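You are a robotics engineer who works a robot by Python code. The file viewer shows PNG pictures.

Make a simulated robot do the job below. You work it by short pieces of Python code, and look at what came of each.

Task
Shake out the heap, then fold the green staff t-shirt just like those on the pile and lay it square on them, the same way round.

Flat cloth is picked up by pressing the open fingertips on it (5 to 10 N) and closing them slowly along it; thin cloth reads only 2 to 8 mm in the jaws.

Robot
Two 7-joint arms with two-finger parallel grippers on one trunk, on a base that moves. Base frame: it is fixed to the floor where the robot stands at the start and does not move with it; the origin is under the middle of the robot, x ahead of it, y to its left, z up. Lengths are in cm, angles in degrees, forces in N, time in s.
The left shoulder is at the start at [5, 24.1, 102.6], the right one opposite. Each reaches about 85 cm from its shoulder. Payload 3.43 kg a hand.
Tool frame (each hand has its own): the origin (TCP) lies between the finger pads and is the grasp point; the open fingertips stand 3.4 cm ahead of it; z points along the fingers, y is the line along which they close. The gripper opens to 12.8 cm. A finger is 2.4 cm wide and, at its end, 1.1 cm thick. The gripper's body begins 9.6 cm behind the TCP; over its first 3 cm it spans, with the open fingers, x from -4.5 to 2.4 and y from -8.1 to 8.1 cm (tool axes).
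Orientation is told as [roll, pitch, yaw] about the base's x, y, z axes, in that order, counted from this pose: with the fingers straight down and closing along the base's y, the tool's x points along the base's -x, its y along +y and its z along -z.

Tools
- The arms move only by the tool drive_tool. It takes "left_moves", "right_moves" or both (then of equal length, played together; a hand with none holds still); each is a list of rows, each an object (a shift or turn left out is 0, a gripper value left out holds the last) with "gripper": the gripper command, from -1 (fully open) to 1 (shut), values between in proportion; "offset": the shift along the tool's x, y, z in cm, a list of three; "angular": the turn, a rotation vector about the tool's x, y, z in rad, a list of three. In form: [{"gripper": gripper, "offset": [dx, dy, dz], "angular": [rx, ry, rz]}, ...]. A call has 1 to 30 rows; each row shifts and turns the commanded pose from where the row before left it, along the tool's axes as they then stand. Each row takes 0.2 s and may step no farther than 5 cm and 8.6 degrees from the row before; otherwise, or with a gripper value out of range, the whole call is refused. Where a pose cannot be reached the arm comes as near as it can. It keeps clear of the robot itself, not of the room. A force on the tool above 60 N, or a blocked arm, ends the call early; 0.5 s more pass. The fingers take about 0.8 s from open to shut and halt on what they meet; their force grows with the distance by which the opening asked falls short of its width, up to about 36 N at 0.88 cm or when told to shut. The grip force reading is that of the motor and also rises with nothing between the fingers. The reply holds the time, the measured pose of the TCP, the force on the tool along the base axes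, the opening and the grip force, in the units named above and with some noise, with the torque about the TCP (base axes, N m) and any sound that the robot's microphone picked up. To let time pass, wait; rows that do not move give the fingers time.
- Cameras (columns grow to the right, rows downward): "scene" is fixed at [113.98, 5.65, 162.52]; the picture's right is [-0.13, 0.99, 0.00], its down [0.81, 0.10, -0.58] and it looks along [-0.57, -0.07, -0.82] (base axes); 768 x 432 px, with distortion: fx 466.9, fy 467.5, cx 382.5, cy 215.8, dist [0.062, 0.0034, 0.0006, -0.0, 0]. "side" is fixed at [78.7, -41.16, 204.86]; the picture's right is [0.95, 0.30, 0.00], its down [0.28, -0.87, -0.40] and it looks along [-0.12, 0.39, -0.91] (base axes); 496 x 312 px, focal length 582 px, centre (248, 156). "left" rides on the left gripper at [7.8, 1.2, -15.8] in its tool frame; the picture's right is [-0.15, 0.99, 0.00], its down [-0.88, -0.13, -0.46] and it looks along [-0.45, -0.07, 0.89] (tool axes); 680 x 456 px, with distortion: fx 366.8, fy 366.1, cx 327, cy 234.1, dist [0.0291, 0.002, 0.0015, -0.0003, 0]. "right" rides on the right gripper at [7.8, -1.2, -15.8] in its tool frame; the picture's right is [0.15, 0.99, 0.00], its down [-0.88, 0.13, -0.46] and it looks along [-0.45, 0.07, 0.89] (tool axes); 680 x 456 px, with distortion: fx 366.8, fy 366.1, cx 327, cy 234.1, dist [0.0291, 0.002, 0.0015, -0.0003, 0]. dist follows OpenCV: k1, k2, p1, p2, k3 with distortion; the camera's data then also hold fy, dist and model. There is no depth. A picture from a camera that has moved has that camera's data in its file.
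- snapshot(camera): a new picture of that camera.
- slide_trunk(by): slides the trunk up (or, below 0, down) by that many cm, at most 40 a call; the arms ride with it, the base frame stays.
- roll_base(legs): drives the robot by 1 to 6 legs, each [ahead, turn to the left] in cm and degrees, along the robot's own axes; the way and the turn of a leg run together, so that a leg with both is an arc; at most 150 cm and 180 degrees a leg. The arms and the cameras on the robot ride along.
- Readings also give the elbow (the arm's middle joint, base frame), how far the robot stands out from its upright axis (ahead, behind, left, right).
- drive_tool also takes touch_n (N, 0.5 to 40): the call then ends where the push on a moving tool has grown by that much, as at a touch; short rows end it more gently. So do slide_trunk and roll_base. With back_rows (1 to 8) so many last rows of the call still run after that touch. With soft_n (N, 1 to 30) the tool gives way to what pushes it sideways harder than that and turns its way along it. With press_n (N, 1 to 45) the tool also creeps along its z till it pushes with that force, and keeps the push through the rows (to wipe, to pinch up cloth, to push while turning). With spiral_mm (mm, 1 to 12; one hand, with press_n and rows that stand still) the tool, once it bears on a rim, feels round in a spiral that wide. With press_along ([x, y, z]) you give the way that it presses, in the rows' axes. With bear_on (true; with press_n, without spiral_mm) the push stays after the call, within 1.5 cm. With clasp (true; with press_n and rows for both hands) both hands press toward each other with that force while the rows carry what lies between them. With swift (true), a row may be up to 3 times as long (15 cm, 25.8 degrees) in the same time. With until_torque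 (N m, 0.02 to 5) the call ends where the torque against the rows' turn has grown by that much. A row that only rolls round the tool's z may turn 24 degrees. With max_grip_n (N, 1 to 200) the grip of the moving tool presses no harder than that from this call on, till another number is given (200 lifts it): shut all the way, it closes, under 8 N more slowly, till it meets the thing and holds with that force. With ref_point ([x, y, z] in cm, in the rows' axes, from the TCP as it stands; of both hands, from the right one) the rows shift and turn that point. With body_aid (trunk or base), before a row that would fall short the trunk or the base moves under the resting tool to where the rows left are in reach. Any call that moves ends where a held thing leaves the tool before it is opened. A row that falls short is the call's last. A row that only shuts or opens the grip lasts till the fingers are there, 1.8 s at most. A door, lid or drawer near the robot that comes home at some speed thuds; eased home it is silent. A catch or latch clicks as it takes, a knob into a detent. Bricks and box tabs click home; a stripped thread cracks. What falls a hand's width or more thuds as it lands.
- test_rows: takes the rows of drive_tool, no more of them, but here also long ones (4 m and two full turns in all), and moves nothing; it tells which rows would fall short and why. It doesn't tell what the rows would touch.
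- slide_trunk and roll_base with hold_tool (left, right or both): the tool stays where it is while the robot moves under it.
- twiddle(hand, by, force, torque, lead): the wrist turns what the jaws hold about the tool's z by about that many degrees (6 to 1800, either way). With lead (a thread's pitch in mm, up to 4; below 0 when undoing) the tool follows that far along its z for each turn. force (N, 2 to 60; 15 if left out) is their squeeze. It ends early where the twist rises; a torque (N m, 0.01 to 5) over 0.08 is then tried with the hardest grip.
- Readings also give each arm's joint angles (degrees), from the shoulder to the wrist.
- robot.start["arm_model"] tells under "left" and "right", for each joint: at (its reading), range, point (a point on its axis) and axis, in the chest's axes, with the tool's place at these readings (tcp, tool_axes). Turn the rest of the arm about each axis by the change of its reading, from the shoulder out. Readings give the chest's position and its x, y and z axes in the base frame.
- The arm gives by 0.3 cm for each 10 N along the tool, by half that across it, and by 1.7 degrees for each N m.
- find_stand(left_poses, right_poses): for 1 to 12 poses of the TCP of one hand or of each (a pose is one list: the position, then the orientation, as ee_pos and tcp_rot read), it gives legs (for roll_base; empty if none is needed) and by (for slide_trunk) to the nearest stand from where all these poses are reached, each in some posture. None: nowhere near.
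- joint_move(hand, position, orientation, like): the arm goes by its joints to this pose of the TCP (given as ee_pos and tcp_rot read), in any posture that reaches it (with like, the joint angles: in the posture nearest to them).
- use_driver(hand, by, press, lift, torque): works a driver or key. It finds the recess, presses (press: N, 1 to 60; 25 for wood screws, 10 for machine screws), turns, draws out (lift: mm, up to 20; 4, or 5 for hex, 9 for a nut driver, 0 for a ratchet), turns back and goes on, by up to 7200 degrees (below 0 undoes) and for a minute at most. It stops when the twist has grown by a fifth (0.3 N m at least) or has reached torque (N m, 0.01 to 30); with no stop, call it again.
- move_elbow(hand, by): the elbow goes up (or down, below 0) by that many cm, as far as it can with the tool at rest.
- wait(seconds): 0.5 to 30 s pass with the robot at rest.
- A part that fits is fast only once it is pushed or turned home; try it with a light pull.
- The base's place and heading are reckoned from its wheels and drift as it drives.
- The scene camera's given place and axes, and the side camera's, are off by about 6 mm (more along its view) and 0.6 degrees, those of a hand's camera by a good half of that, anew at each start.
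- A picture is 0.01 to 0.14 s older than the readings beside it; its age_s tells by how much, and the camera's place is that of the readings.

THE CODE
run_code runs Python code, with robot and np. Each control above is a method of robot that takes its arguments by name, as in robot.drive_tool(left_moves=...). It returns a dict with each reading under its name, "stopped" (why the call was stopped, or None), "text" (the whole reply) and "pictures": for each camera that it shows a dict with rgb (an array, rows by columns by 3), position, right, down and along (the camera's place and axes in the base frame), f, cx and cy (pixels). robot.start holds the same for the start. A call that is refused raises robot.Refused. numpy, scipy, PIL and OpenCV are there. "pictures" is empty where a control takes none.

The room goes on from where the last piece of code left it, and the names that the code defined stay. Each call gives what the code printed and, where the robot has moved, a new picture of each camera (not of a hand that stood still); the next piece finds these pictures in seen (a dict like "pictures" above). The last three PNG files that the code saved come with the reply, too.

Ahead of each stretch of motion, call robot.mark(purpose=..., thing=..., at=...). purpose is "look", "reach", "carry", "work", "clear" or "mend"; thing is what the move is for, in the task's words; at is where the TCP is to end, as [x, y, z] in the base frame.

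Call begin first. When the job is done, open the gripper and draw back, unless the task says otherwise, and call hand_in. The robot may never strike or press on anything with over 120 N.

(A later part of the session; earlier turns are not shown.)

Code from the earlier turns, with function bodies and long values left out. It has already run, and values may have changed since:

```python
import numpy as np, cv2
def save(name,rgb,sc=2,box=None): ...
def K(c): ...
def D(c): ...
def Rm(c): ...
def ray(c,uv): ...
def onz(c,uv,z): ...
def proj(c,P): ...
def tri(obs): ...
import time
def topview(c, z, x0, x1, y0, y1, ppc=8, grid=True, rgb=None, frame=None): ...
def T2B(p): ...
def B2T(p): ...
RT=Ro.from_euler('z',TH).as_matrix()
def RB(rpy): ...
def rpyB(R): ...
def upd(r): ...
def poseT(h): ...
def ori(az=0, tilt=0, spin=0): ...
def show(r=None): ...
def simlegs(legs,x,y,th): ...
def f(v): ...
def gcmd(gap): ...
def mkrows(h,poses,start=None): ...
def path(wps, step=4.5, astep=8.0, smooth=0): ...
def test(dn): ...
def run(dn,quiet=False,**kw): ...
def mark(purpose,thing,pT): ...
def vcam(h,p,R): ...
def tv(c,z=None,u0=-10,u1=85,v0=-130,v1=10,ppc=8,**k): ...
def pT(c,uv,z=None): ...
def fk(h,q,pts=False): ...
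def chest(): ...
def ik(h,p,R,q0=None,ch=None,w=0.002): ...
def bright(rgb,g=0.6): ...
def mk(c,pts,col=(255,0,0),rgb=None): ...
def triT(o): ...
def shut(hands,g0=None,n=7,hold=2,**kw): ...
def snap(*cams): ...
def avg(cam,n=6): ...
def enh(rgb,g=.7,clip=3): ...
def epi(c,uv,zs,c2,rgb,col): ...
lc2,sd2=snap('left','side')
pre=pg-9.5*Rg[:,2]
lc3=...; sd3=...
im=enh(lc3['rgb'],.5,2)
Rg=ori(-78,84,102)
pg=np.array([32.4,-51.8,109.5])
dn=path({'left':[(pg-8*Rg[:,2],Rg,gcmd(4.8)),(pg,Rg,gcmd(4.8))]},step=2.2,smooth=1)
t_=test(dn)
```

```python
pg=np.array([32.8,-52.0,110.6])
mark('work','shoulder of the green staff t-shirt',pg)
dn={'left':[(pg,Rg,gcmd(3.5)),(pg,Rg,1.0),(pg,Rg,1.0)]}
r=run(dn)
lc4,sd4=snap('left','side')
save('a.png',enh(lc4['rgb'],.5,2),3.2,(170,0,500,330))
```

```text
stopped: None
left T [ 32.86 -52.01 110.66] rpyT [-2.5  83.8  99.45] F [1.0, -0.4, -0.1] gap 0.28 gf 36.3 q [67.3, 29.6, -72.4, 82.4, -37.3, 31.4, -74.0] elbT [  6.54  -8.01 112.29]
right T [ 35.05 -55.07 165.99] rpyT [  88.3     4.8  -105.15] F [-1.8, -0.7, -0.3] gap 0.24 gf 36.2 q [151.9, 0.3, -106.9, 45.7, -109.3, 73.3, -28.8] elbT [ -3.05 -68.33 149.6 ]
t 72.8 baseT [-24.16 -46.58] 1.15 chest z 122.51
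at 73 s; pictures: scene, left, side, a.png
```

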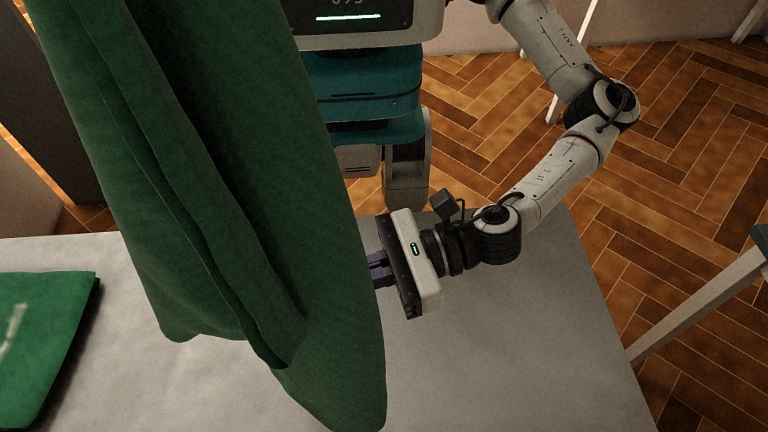

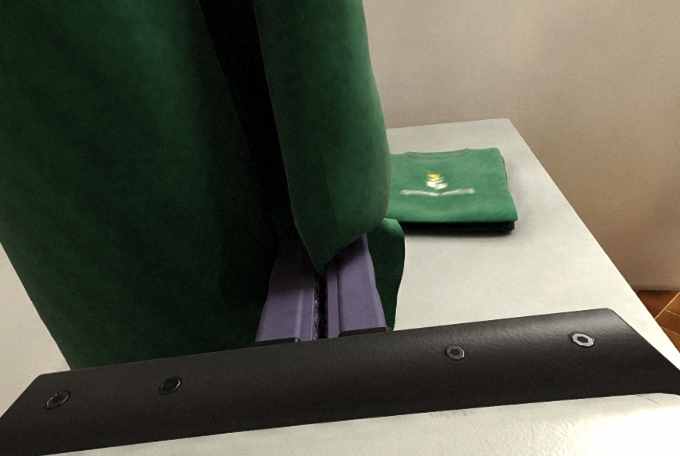

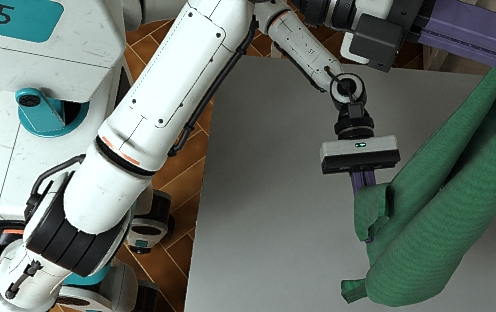

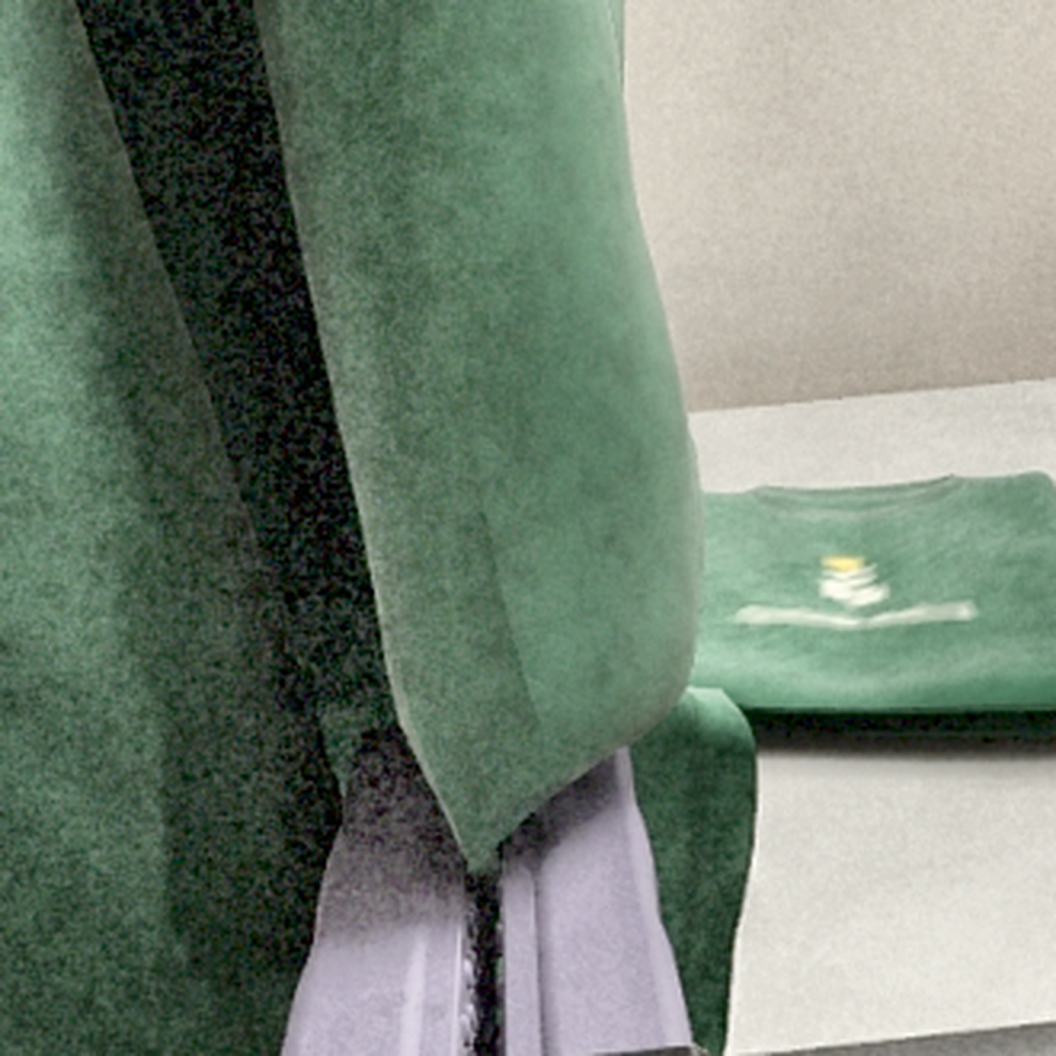

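```python
wl=[([31,-33,128],ori(-45,70,100)),([29,-19,150],ori(0,50,90))]
wr=[([32,-68,160],ori(-8,70,-100)),([29,-73.5,150],ori(0,50,-90))]
print(ik('left',*wl[-1]),ik('right',*wr[-1]))
dn=path({'left':wl,'right':wr},step=3.8,smooth=3); t_=test(dn)
print([round(float(np.linalg.norm(a[0]-b[0])),1) for a,b in zip(dn['left'],dn['right'])])
if 'every row' in t_['text']:
    mark('work','shake out the green staff t-shirt',wl[-1][0]); r=run(dn)
```

```text
(array([144.71,  37.16, -89.92,  69.91, -86.7 ,  93.54, -57.88]), np.float64(0.0010499764288369577)) (array([151.18,  39.06, -99.32,  71.93, -81.86,  91.08, -57.03]), np.float64(0.0007778894309678247))
14 rows: every row is in reach
[52.6, 50.2, 48.4, 47.1, 46.5, 46.4, 46.4, 46.4, 46.5, 47.1, 48.1, 49.8, 51.9, 54.5]
stopped: None
left T [ 29.02 -18.87 149.83] rpyT [-49.7    0.3   90.05] F [1.7, -1.2, -2.2] gap 0.28 gf 35.9 q [155.2, 36.0, -109.1, 70.1, -73.9, 84.7, -59.2] elbT [ -8.    -5.27 146.1 ]
right T [ 29.04 -73.49 150.01] rpyT [ 50.     0.5  -90.05] F [0.3, 0.7, -0.3] gap 0.24 gf 35.7 q [151.9, 39.1, -100.7, 72.0, -80.8, 90.3, -56.8] elbT [ -5.57 -88.14 144.7 ]
t 78.9 baseT [-24.16 -46.58] 1.15 chest z 122.59
at 79 s; pictures: scene, right, left, side
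```

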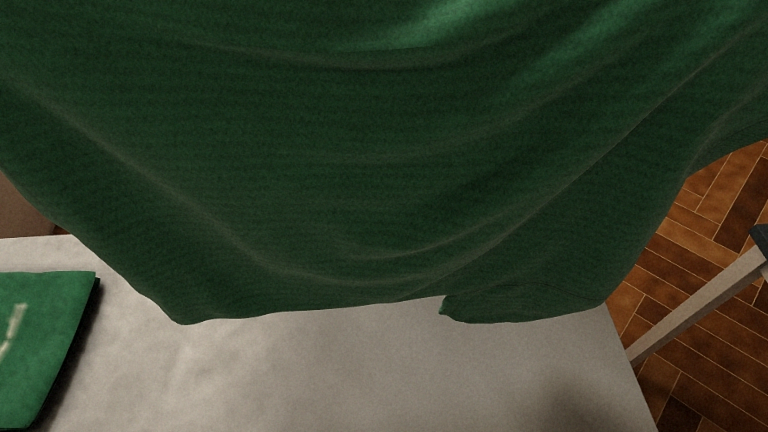

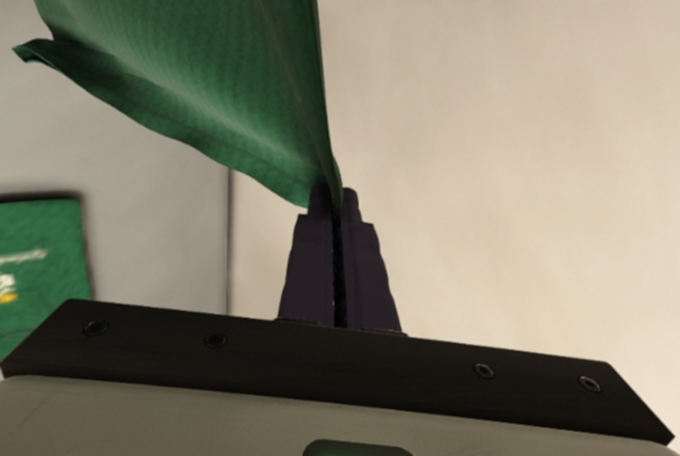

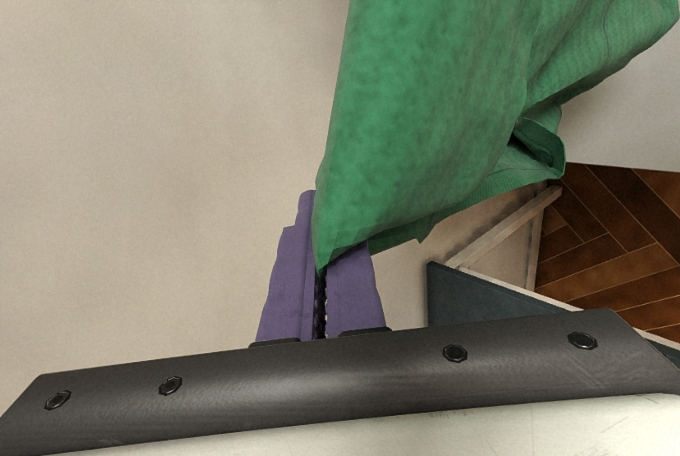

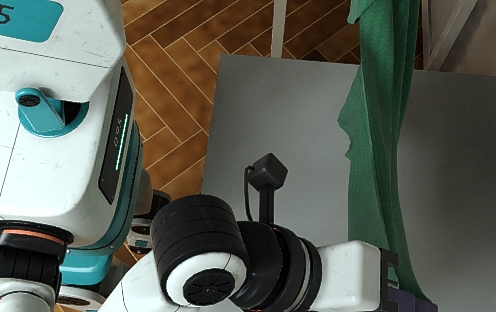

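```python
sc,sd,lc,rc=snap('scene','side','left','right')
def onu(c,uv,u):
    o,d=ray(c,uv); o=B2T(o); d=d@RT; t=(u-o[0])/d[:,0]; return o+d*t[:,None]
print(onu(sc,[(180,323),(443,296),(440,314),(490,323),(603,305),(690,175),(767,140),(0,172),(340,52)],31))
print(triT([(sc,(180,323)),(rc,(14,49))]))
def frontview(c,u,v0=-90,v1=0,z0=75,z1=150,ppc=10,rgb=None):
    def fr(P): return T2B(np.c_[np.full(len(P),u),P[:,1],P[:,0]])
    return topview(c,0,z0,z1,v0,v1,ppc,frame=fr,rgb=rgb)
save('a.png',frontview(sc,31,rgb=enh(sc['rgb'],.5,2)),1); save('b.png',enh(lc['rgb'],.6,2),3,(290,0,680,300))
```

```text
[[ 31.   -72.03  98.77]
 [ 31.   -34.45 100.94]
 [ 31.   -34.25  94.58]
 [ 31.   -25.49  89.47]
 [ 31.    -8.52  93.8 ]
 [ 31.   -12.1  125.48]
 [ 31.    -7.62 129.96]
 [ 31.   -74.99 131.74]
 [ 31.   -46.17 142.13]]
(array([ 31.12, -71.75,  99.12]), [0.14, 0.14])
at 82 s; pictures: a.png, b.png
```

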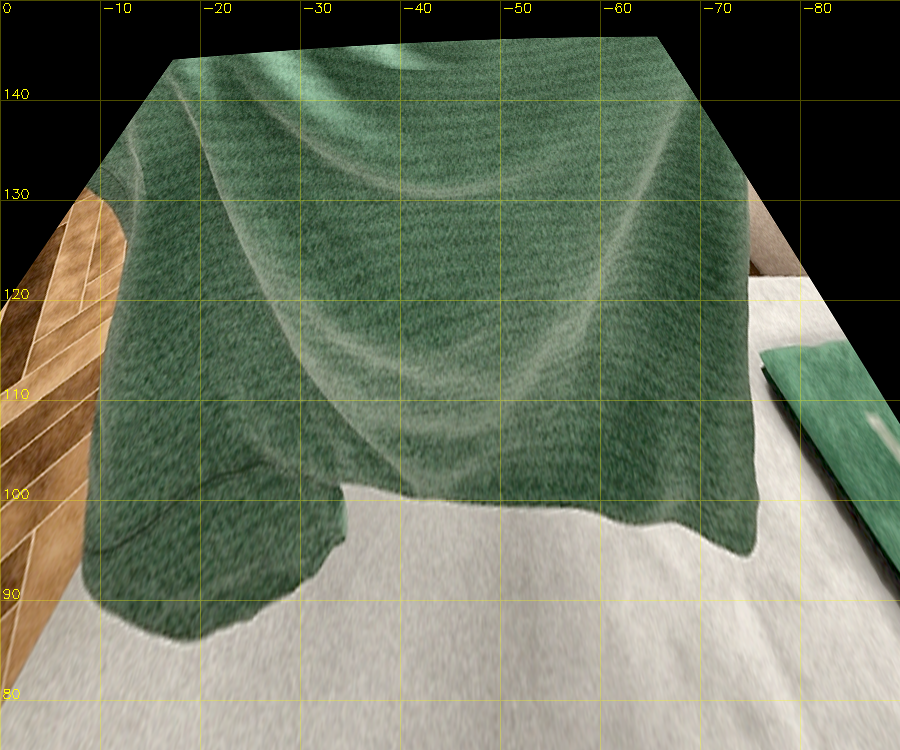

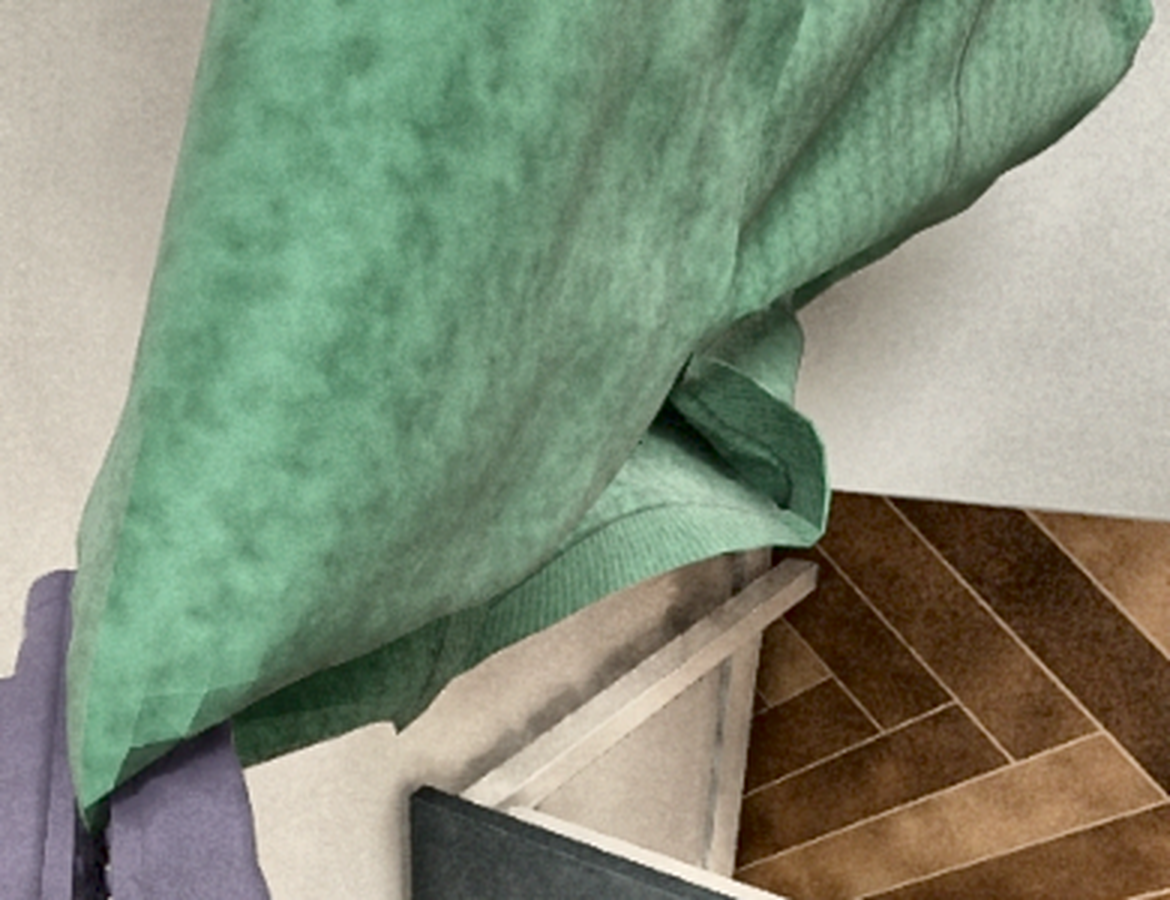

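```python
RL=ori(0,52,90);RR=ori(0,52,-90)
vL,vR=-17.2,-75.0
seq=[(29,149),(29,148),(33,160),(33,160),(29,148),(29,148),(33,160),(33,160),(29,148),(29,148)]
dn={'left':[(np.array([u,vL-(0.8 if i==0 else 0),z]),RL,1.0) for i,(u,z) in enumerate(seq)],'right':[(np.array([u,vR+(0.7 if i==0 else 0),z]),RR,1.0) for i,(u,z) in enumerate(seq)]}
t_=test(dn)
if 'every row' in t_['text']:
    mark('work','shake out the green staff t-shirt',[29,vL,148]); r=run(dn,swift=True)
```

```text
10 rows: left hand would fall short: row 3, 4, 7, 8 (row 3: the arm is stretched; short by 0.9 cm and 0.0 degrees; another posture of the arm reaches the last pose; with body_aid the robot looks for a place from which the rows are in reach)
right hand would fall short: row 3, 4, 7, 8 (row 3: the arm is stretched; short by 0.4 cm and 0.0 degrees; another posture of the arm reaches the last pose; with body_aid the robot looks for a place from which the rows are in reach)
at 82 s; pictures: scene, side
```

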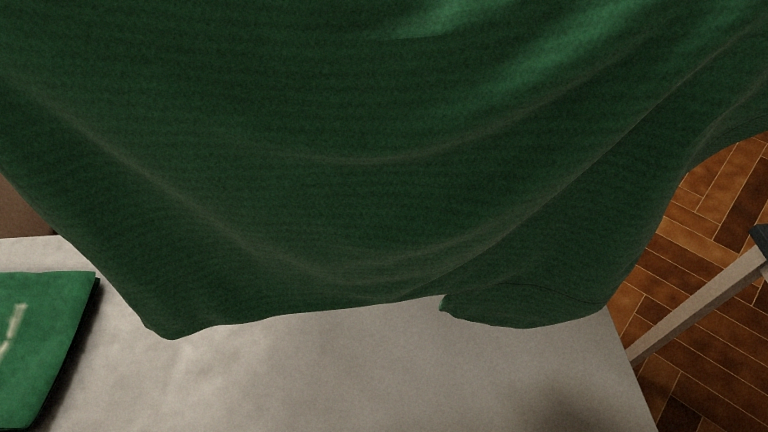

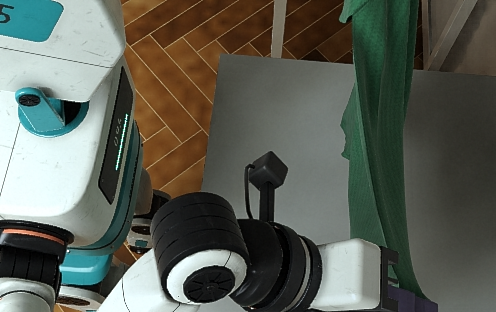

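```python
time.sleep(2)
sc,sd,lc,rc=snap('scene','side','left','right')
save('a.png',frontview(sc,31,rgb=enh(sc['rgb'],.5,2)),1); save('b.png',enh(lc['rgb'],.6,2),3,(290,0,680,300))
```

```text
at 82 s; pictures: a.png, b.png
```

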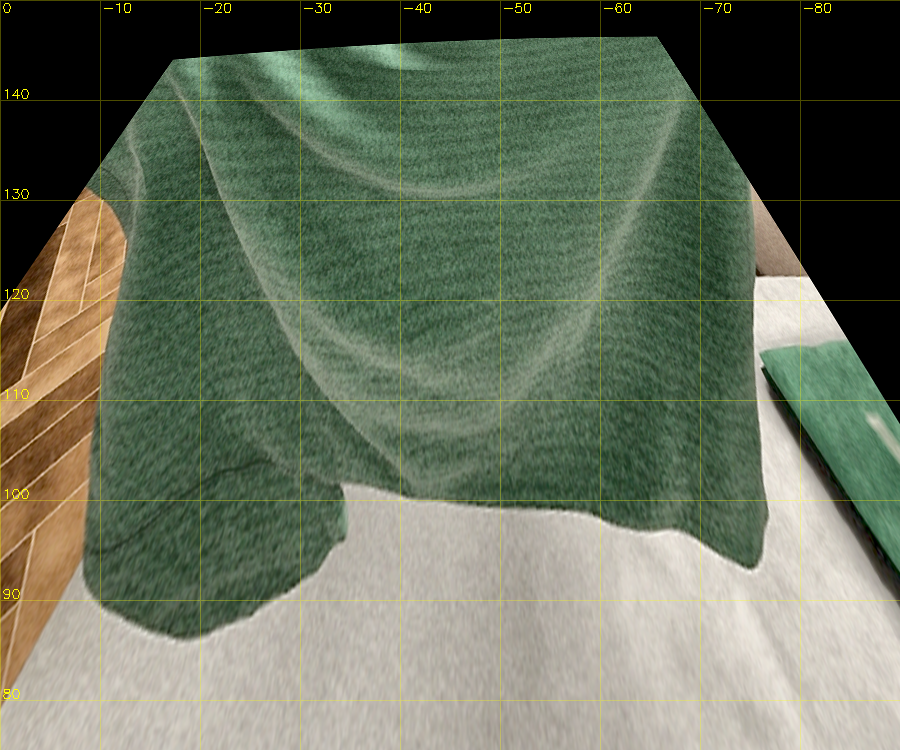

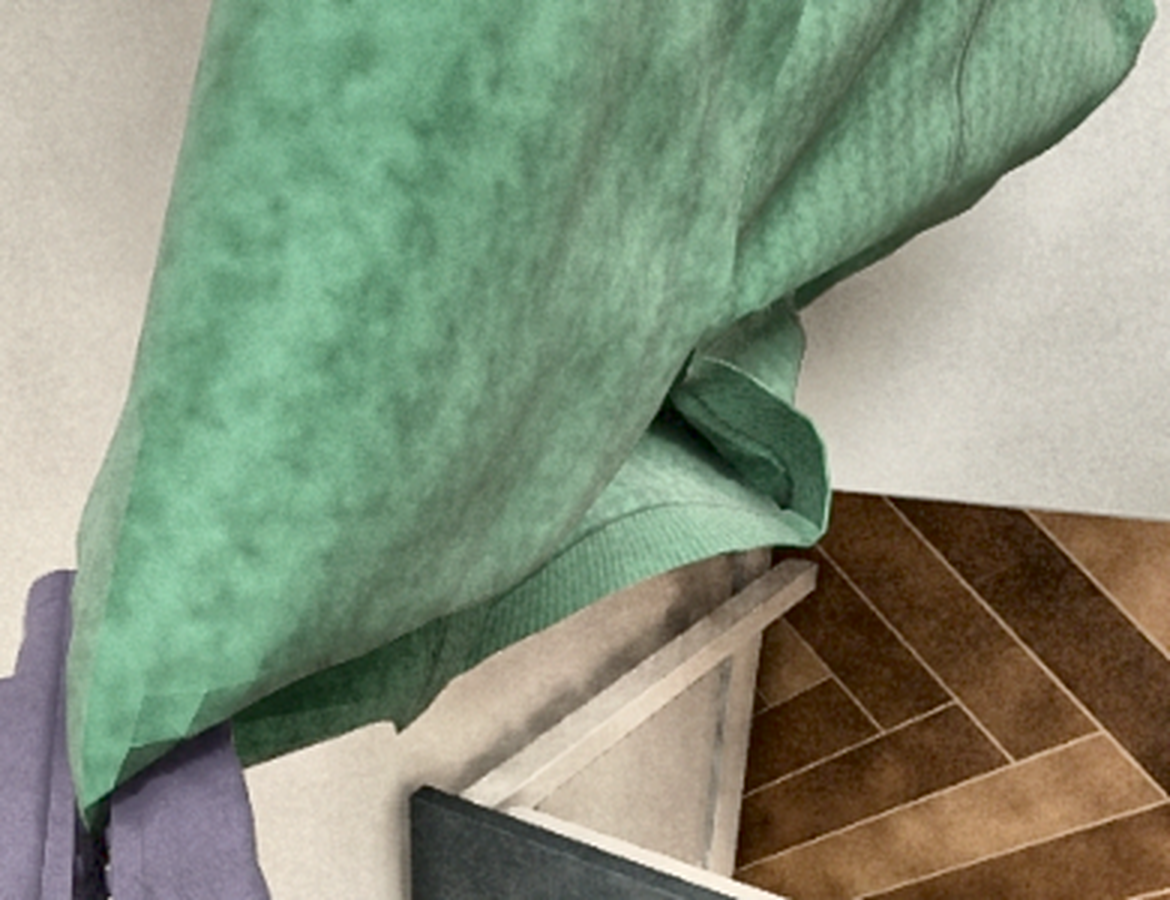

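```python
RL=ori(0,62,90);RR=ori(0,62,-90)
vL,vR=-17.2,-75.0
seq=[(29,148.5),(29,147),(33,158.5),(33,158.5),(29,147),(29,147),(33,158.5),(33,158.5),(29,147),(29,147)]
dn={'left':[(np.array([u,vL-(0.8 if i==0 else 0),z]),RL if i else ori(0,56,90),1.0) for i,(u,z) in enumerate(seq)],'right':[(np.array([u,vR+(0.7 if i==0 else 0),z]),RR if i else ori(0,56,-90),1.0) for i,(u,z) in enumerate(seq)]}
t_=test(dn)
if 'every row' in t_['text']:
    mark('work','shake out the green staff t-shirt',[29,vL,147]); r=run(dn,swift=True)
    time.sleep(2)
    sc,sd,lc,rc=snap('scene','side','left','right')
    save('a.png',frontview(sc,32,rgb=enh(sc['rgb'],.5,2)),1)
```

```text
10 rows: every row is in reach
stopped: None
left T [ 28.95 -17.19 146.92] rpyT [-62.1    0.    90.25] F [2.8, 0.3, -0.6] gap 0.28 gf 36.0 q [151.2, 50.5, -102.4, 92.8, -90.6, 76.3, -48.0] elbT [ -9.01   0.66 141.  ]
right T [ 29.01 -74.95 146.98] rpyT [ 61.7   -0.1  -89.85] F [-0.9, 0.1, 0.4] gap 0.24 gf 36.1 q [152.1, 52.1, -101.8, 94.0, -91.3, 79.1, -47.6] elbT [ -7.72 -93.51 140.6 ]
t 85.8 baseT [-24.16 -46.58] 1.15 chest z 122.57
at 88 s; pictures: scene, right, left, side, a.png
```

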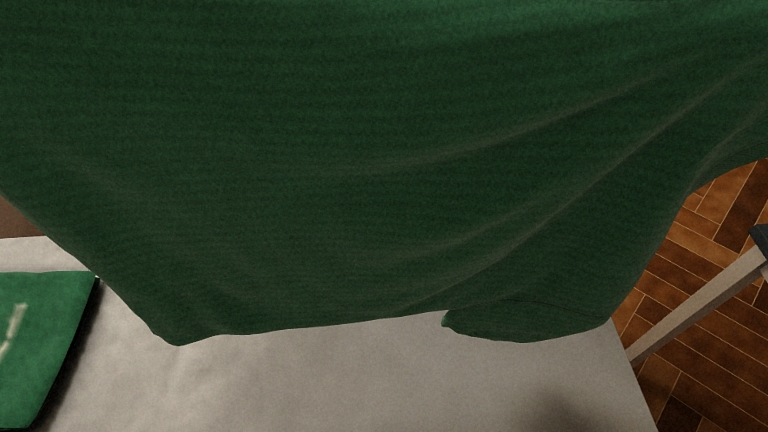

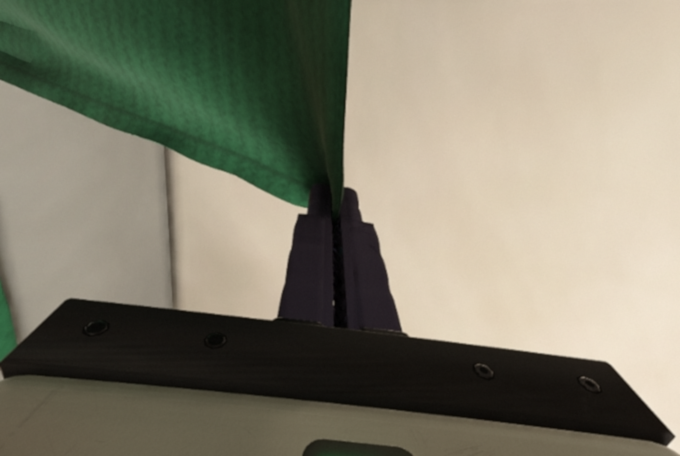

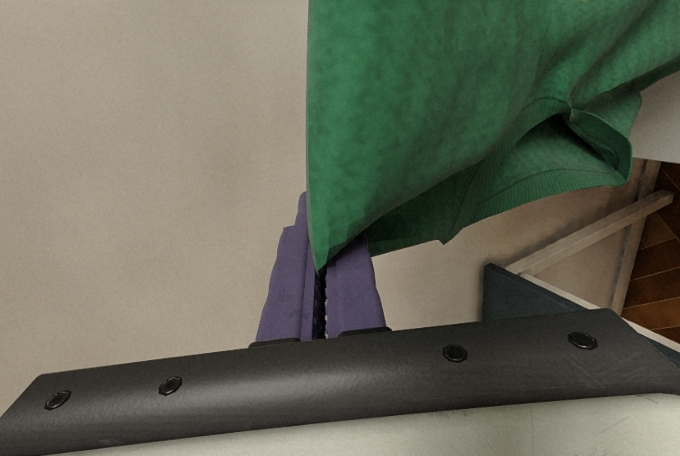

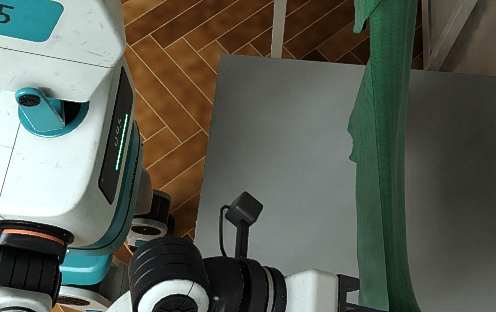

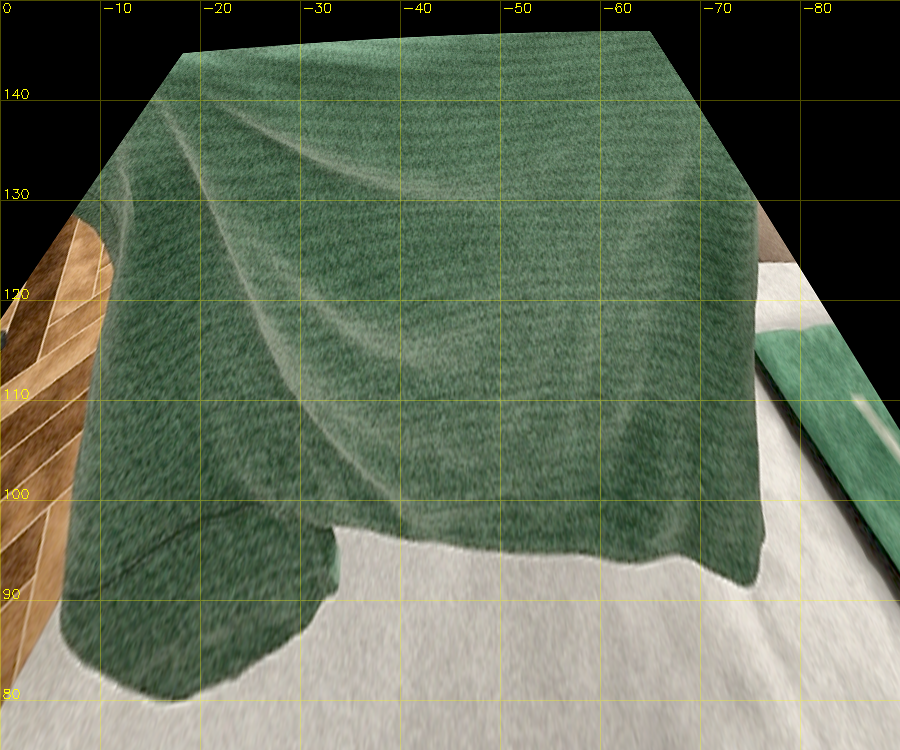

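```python
def both(seq,vL=vL,vR=vR):
    return {'left':[([u,vL,z],ori(0,t,90)) for u,z,t in seq],'right':[([u,vR,z],ori(0,t,-90)) for u,z,t in seq]}
seq=[(59.5,146,86),(57,138,83),(30,111,62),(2,83.5,38)]
dn=path(both(seq),step=[4.6,4.4,4.3,4.0],smooth=1); t_=test(dn)
q=None
for i in range(0,len(dn['left']),3):
    q,e=ik('left',dn['left'][i][0],dn['left'][i][1],q); print(dn['left'][i][0],q.round(0),round(e,2))
```

```text
28 rows: left hand would fall short: row 22, 23, 24, 25, 26, 27 (row 22: joint 4 at its end (1 is at the shoulder); short by 3.0 cm and 2.0 degrees; no clear posture reaches the last pose from here; it does with the base -10.0 cm ahead and 0.0 to the left; it does with the tool turned by [3.0, -15.0, 0.0] degrees about the base axes; with body_aid the robot looks for a place from which the rows are in reach)
right hand would fall short: row 21, 22, 23, 24, 25, 26, 27, 28 (row 21: joint 4 at its end (1 is at the shoulder); short by 1.5 cm and 1.0 degrees; no clear posture reaches the last pose from here; it does with the base -10.0 cm ahead and 0.0 to the left; it does with the tool turned by [6.0, 12.0, 7.0] degrees about the base axes; with body_aid the robot looks for a place from which the rows are in reach)
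[ 33.31 -17.19 146.79] [ 147.   48. -104.   89.  -95.   69.  -48.] 0.0
[ 46.41 -17.2  146.39] [ 135.   38. -108.   70. -104.   48.  -49.] 0.0
[ 58.1  -17.2  145.03] [ 119.   21. -106.   37. -103.   27.  -59.] 0.0
[ 54.  -17.2 135. ] [ 116.   37. -104.   68. -130.   34.  -32.] 0.0
[ 45.  -17.2 126. ] [ 115.   53. -105.   98. -139.   46.  -21.] 0.0
[ 36.  -17.2 117. ] [ 112.   65. -108.  120. -144.   54.  -14.] 0.0
[ 27.2  -17.2  108.25] [ 106.   74. -113.  136. -152.   60.   -9.] 0.0
[ 18.8 -17.2 100. ] [ 116.   79. -139.  142. -161.   56.   -3.] 1.96
[ 10.4  -17.2   91.75] [ 107.   93. -145.  142. -162.   45.  -15.] 4.22
[  2.  -17.2  83.5] [  92.  101. -145.  142. -162.   38.  -24.] 5.42
at 90 s; pictures: scene, side
```

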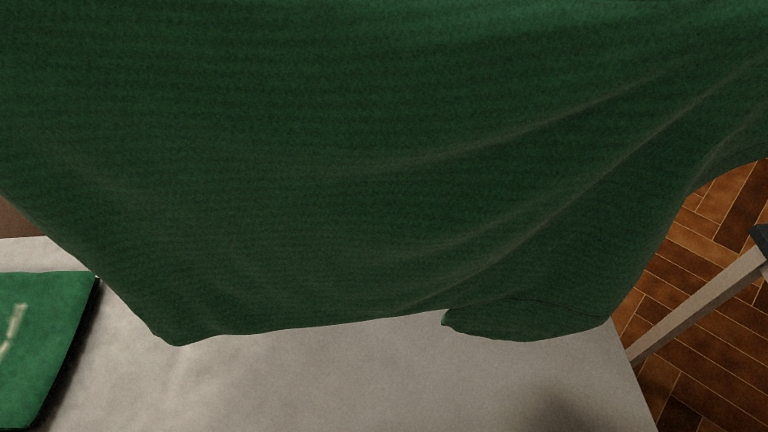

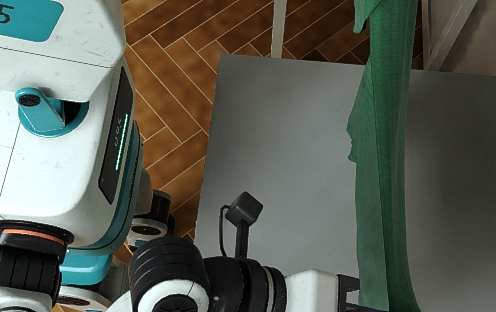

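```python
def both(seq,vL=vL,vR=vR):
    return {'left':[([u,vL,z],ori(-a,t,90)) for u,z,t,a in seq],'right':[([u,vR,z],ori(a,t,-90)) for u,z,t,a in seq]}
seq=[(59.5,146,86,0),(57,138,80,0),(31,112,47,15),(16,97,28,45),(3,84,26,75)]
dn=path(both(seq),step=[4.6,4.4,4.3,4.3,3.8],smooth=1); t_=test(dn)
for h in ('left','right'):
  q=None
  for i in range(0,len(dn[h]),3):
    q,e=ik(h,dn[h][i][0],dn[h][i][1],q); print(dn[h][i][0],q.round(0),round(e,2))
```

```text
28 rows: every row is in reach
[ 33.31 -17.19 146.79] [ 147.   48. -104.   89.  -95.   69.  -48.] 0.0
[ 46.41 -17.2  146.39] [ 135.   38. -108.   70. -104.   48.  -49.] 0.0
[ 58.1  -17.2  145.03] [ 119.   21. -106.   37. -103.   27.  -59.] 0.0
[ 54.11 -17.2  135.11] [ 120.   35. -109.   64. -115.   34.  -41.] 0.0
[ 45.44 -17.2  126.44] [ 122.   50. -111.   90. -114.   42.  -35.] 0.0
[ 36.78 -17.2  117.78] [ 121.   62. -112.  108. -110.   48.  -35.] 0.0
[ 28.  -17.2 109. ] [ 117.   74. -113.  120. -104.   51.  -39.] 0.0
[ 19.  -17.2 100. ] [ 112.   83. -118.  127.  -95.   52.  -47.] 0.0
[ 10.8 -17.2  91.8] [ 105.   90. -126.  130.  -95.   49.  -54.] 0.0
[  3.  -17.2  84. ] [  95.   92. -136.  129.  -97.   39.  -61.] 0.0
[ 33.36 -74.96 146.84] [ 148.   50. -103.   91.  -96.   72.  -48.] 0.0
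[ 46.43 -74.98 146.42] [ 136.   41. -107.   73. -106.   50.  -48.] 0.0
[ 58.1  -75.   145.03] [ 121.   26. -107.   43. -109.   28.  -52.] 0.0
[ 54.11 -75.   135.11] [ 121.   38. -110.   68. -118.   36.  -38.] 0.0
[ 45.44 -75.   126.44] [ 124.   53. -112.   93. -115.   44.  -34.] 0.0
[ 36.78 -75.   117.78] [ 123.   66. -113.  110. -111.   50.  -34.] 0.0
[ 28. -75. 109.] [ 119.   77. -114.  123. -105.   53.  -37.] 0.0
[ 19. -75. 100.] [ 113.   87. -119.  129.  -97.   54.  -45.] 0.0
[ 10.8 -75.   91.8] [ 106.   94. -127.  132.  -97.   50.  -52.] 0.0
[  3. -75.  84.] [  97.   96. -138.  130.  -99.   40.  -60.] 0.0
at 90 s; pictures: scene, side
```

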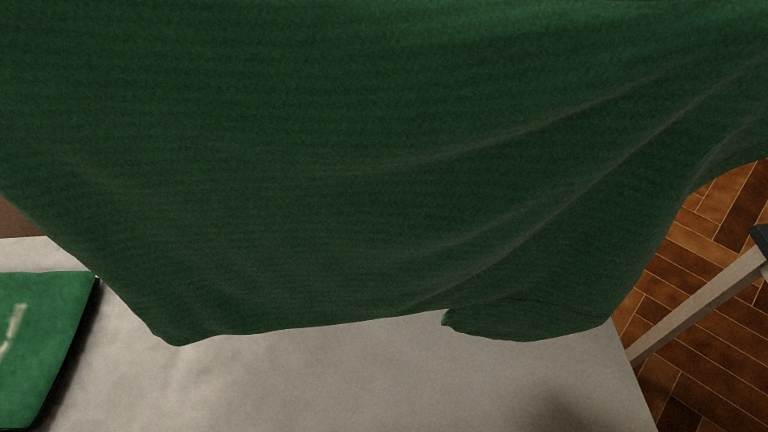

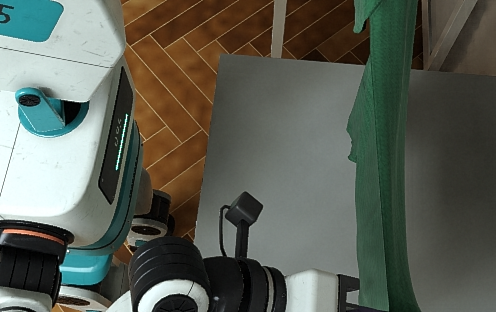

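```python
seq=[(59.5,146,86,0),(57,138,80,0),(31,112,47,15),(16,97,28,45),(3,84.5,24,70)]
w=both(seq)
for i,k in ((2,.3),(3,.8),(4,1)):
    w['left'][i][0][1]+=0.6*k; w['right'][i][0][1]-=1.1*k
dn=path(w,step=[4.6,4.4,4.3,4.3,3.8],smooth=1); t_=test(dn)
if 'every row' in t_['text']:
    mark('work','spread the green staff t-shirt on the table',w['left'][-1][0]); r=run(dn)
    sc,sd=snap('scene','side')
    def both_tv(sc,sd,z=79.0,u0=-10,u1=78,v0=-100,v1=5,ppc=10):
        save('a.png',tv(sc,z,u0,u1,v0,v1,ppc,rgb=bright(sc['rgb'],.65)),1); save('b.png',tv(sd,z,u0,u1,v0,v1,ppc,rgb=bright(sd['rgb'],.85)),1)
    both_tv(sc,sd)
```

```text
28 rows: every row is in reach
stopped: None
left T [  2.93 -16.56  84.58] rpyT [-8.9  22.3  88.05] F [1.9, -2.3, -0.4] gap 0.28 gf 36.2 q [89.7, 93.8, -129.6, 130.9, -102.7, 40.4, -57.1] elbT [-20.38   8.77 121.5 ]
right T [  3.29 -76.25  84.41] rpyT [  9.2   22.2  -88.05] F [1.3, 2.2, 1.1] gap 0.24 gf 35.8 q [86.2, 97.3, -127.3, 131.5, -103.7, 39.4, -57.4] elbT [ -20.01 -101.45  121.8 ]
t 95.8 baseT [-24.16 -46.58] 1.15 chest z 122.82
at 96 s; pictures: scene, right, left, side, a.png, b.png
```

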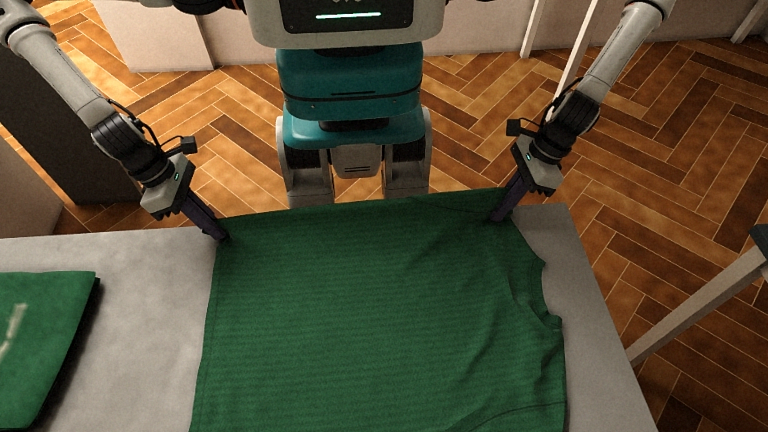

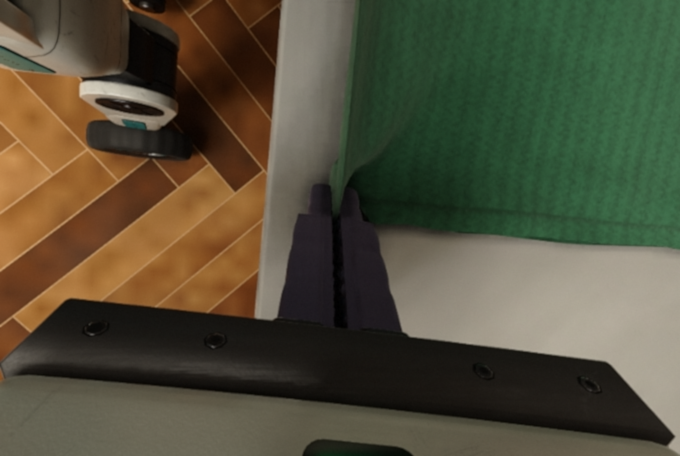

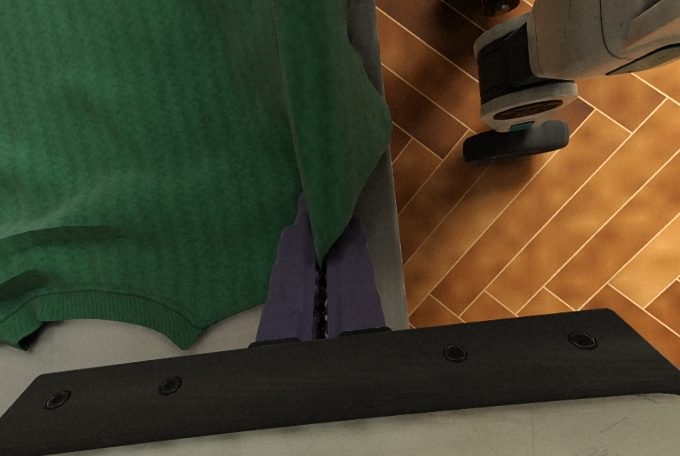

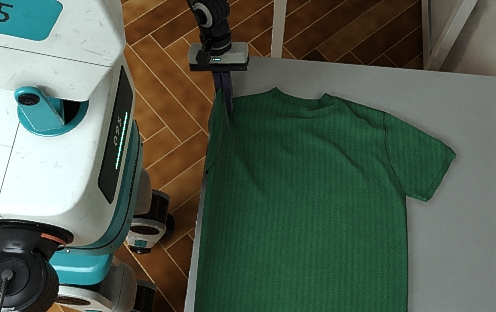

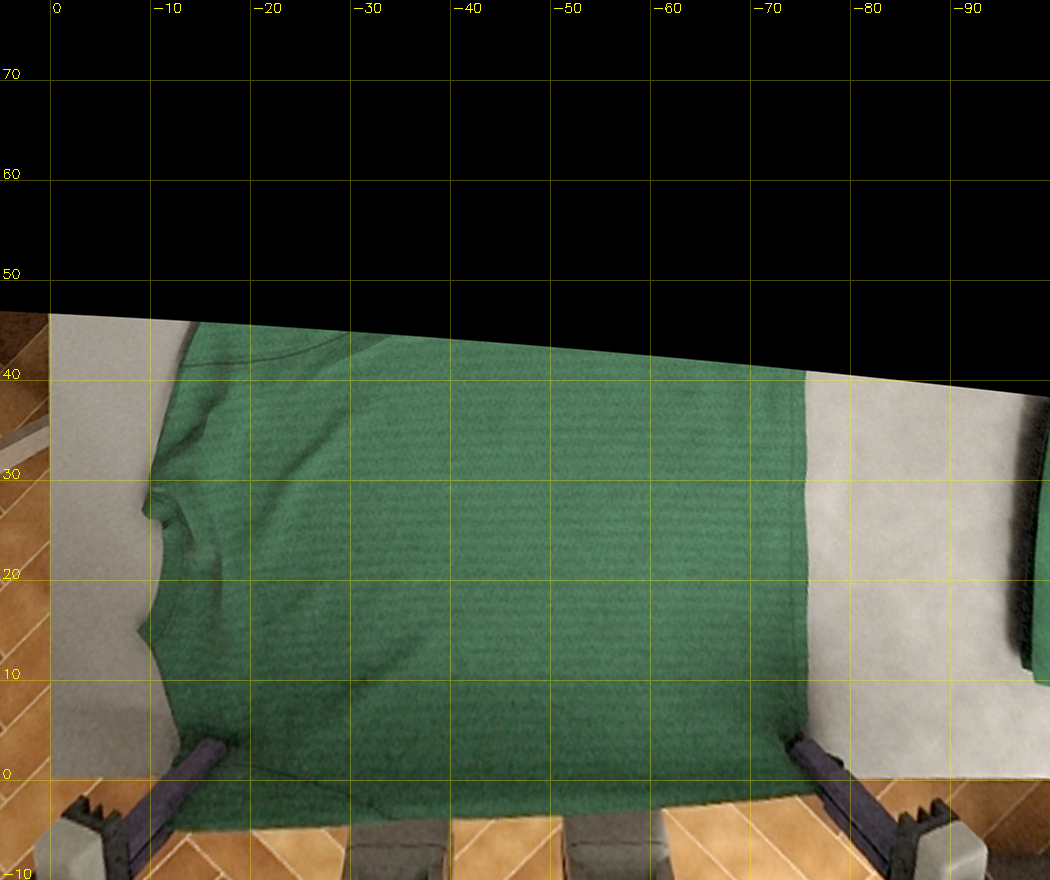

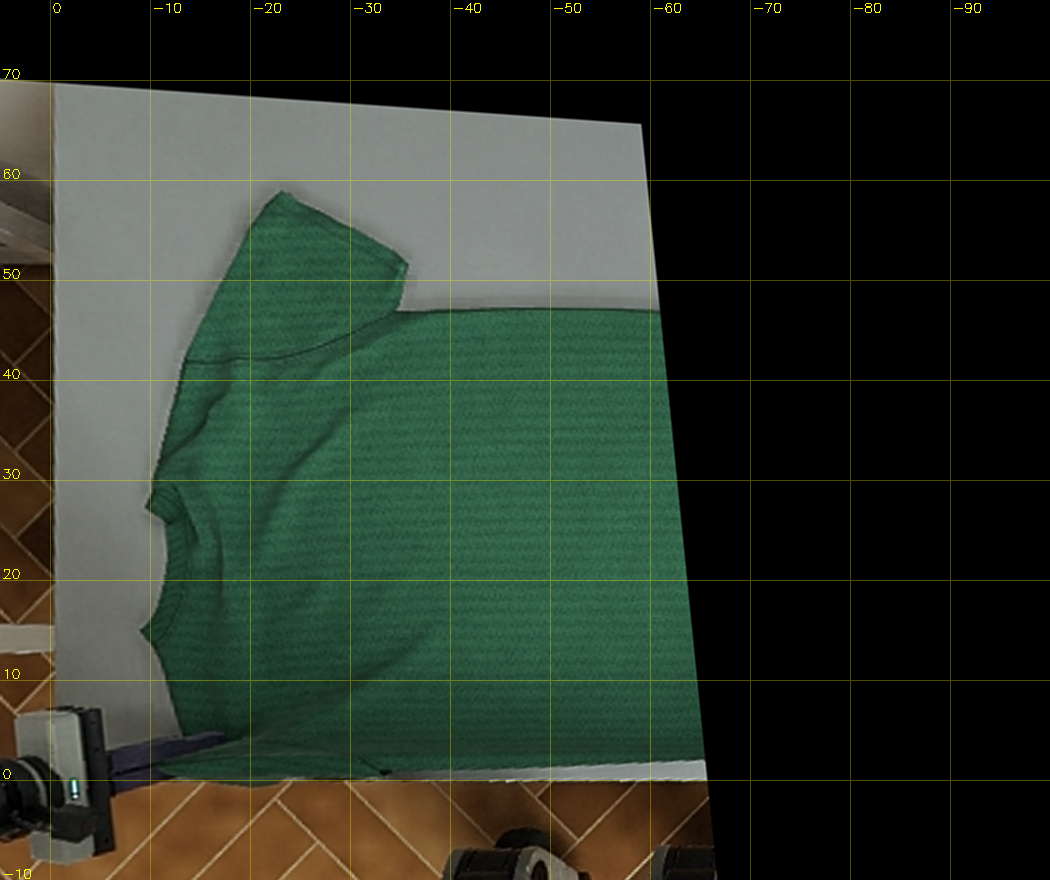

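```python
def tip(h):
    p,R=poseT(h); return p+3.4*R[:,2]
def atip(t,R,g=None): return (np.array(t,float)-3.4*R[:,2],R,g)
def ori2(fwd,left,spin):
    # lean of the fingers: toward +u by fwd, toward +v by left (degrees)
    a=np.array([np.tan(np.radians(fwd)),np.tan(np.radians(left))]); return ori(np.degrees(np.arctan2(a[1],a[0])),np.degrees(np.arctan(np.linalg.norm(a))),spin)
print(tip('left'),tip('right'))
w={'left':[atip([-2.0,-17.8,81.3],ori2(-4,-22,90))],'right':[atip([-2.0,-75.0,81.3],ori2(-4,22,-90))]}
dn=path(w,step=2.2,astep=4); t_=test(dn)
if 'every row' in t_['text']:
    mark('work','spread the green staff t-shirt on the table',w['left'][-1][0]); r=run(dn)
    sc,sd=snap('scene','side'); both_tv(sc,sd)
```

```text
[  3.41 -17.86  81.47] [  3.79 -74.97  81.3 ]
4 rows: every row is in reach
stopped: None
left T [ -1.72 -16.55  84.52] rpyT [ 4.3  22.   90.85] F [0.5, -1.6, 0.1] gap 0.28 gf 35.6 q [88.2, 93.2, -127.5, 130.8, -93.9, 51.2, -60.0] elbT [-20.07   8.81 121.6 ]
right T [ -1.76 -76.28  84.45] rpyT [ -4.    22.1  -91.05] F [0.3, 2.6, -0.2] gap 0.24 gf 36.2 q [83.9, 97.7, -124.7, 132.0, -94.9, 50.1, -60.7] elbT [ -20.21 -101.41  121.9 ]
t 98.4 baseT [-24.16 -46.58] 1.15 chest z 122.8
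at 99 s; pictures: scene, right, left, side, a.png, b.png
```

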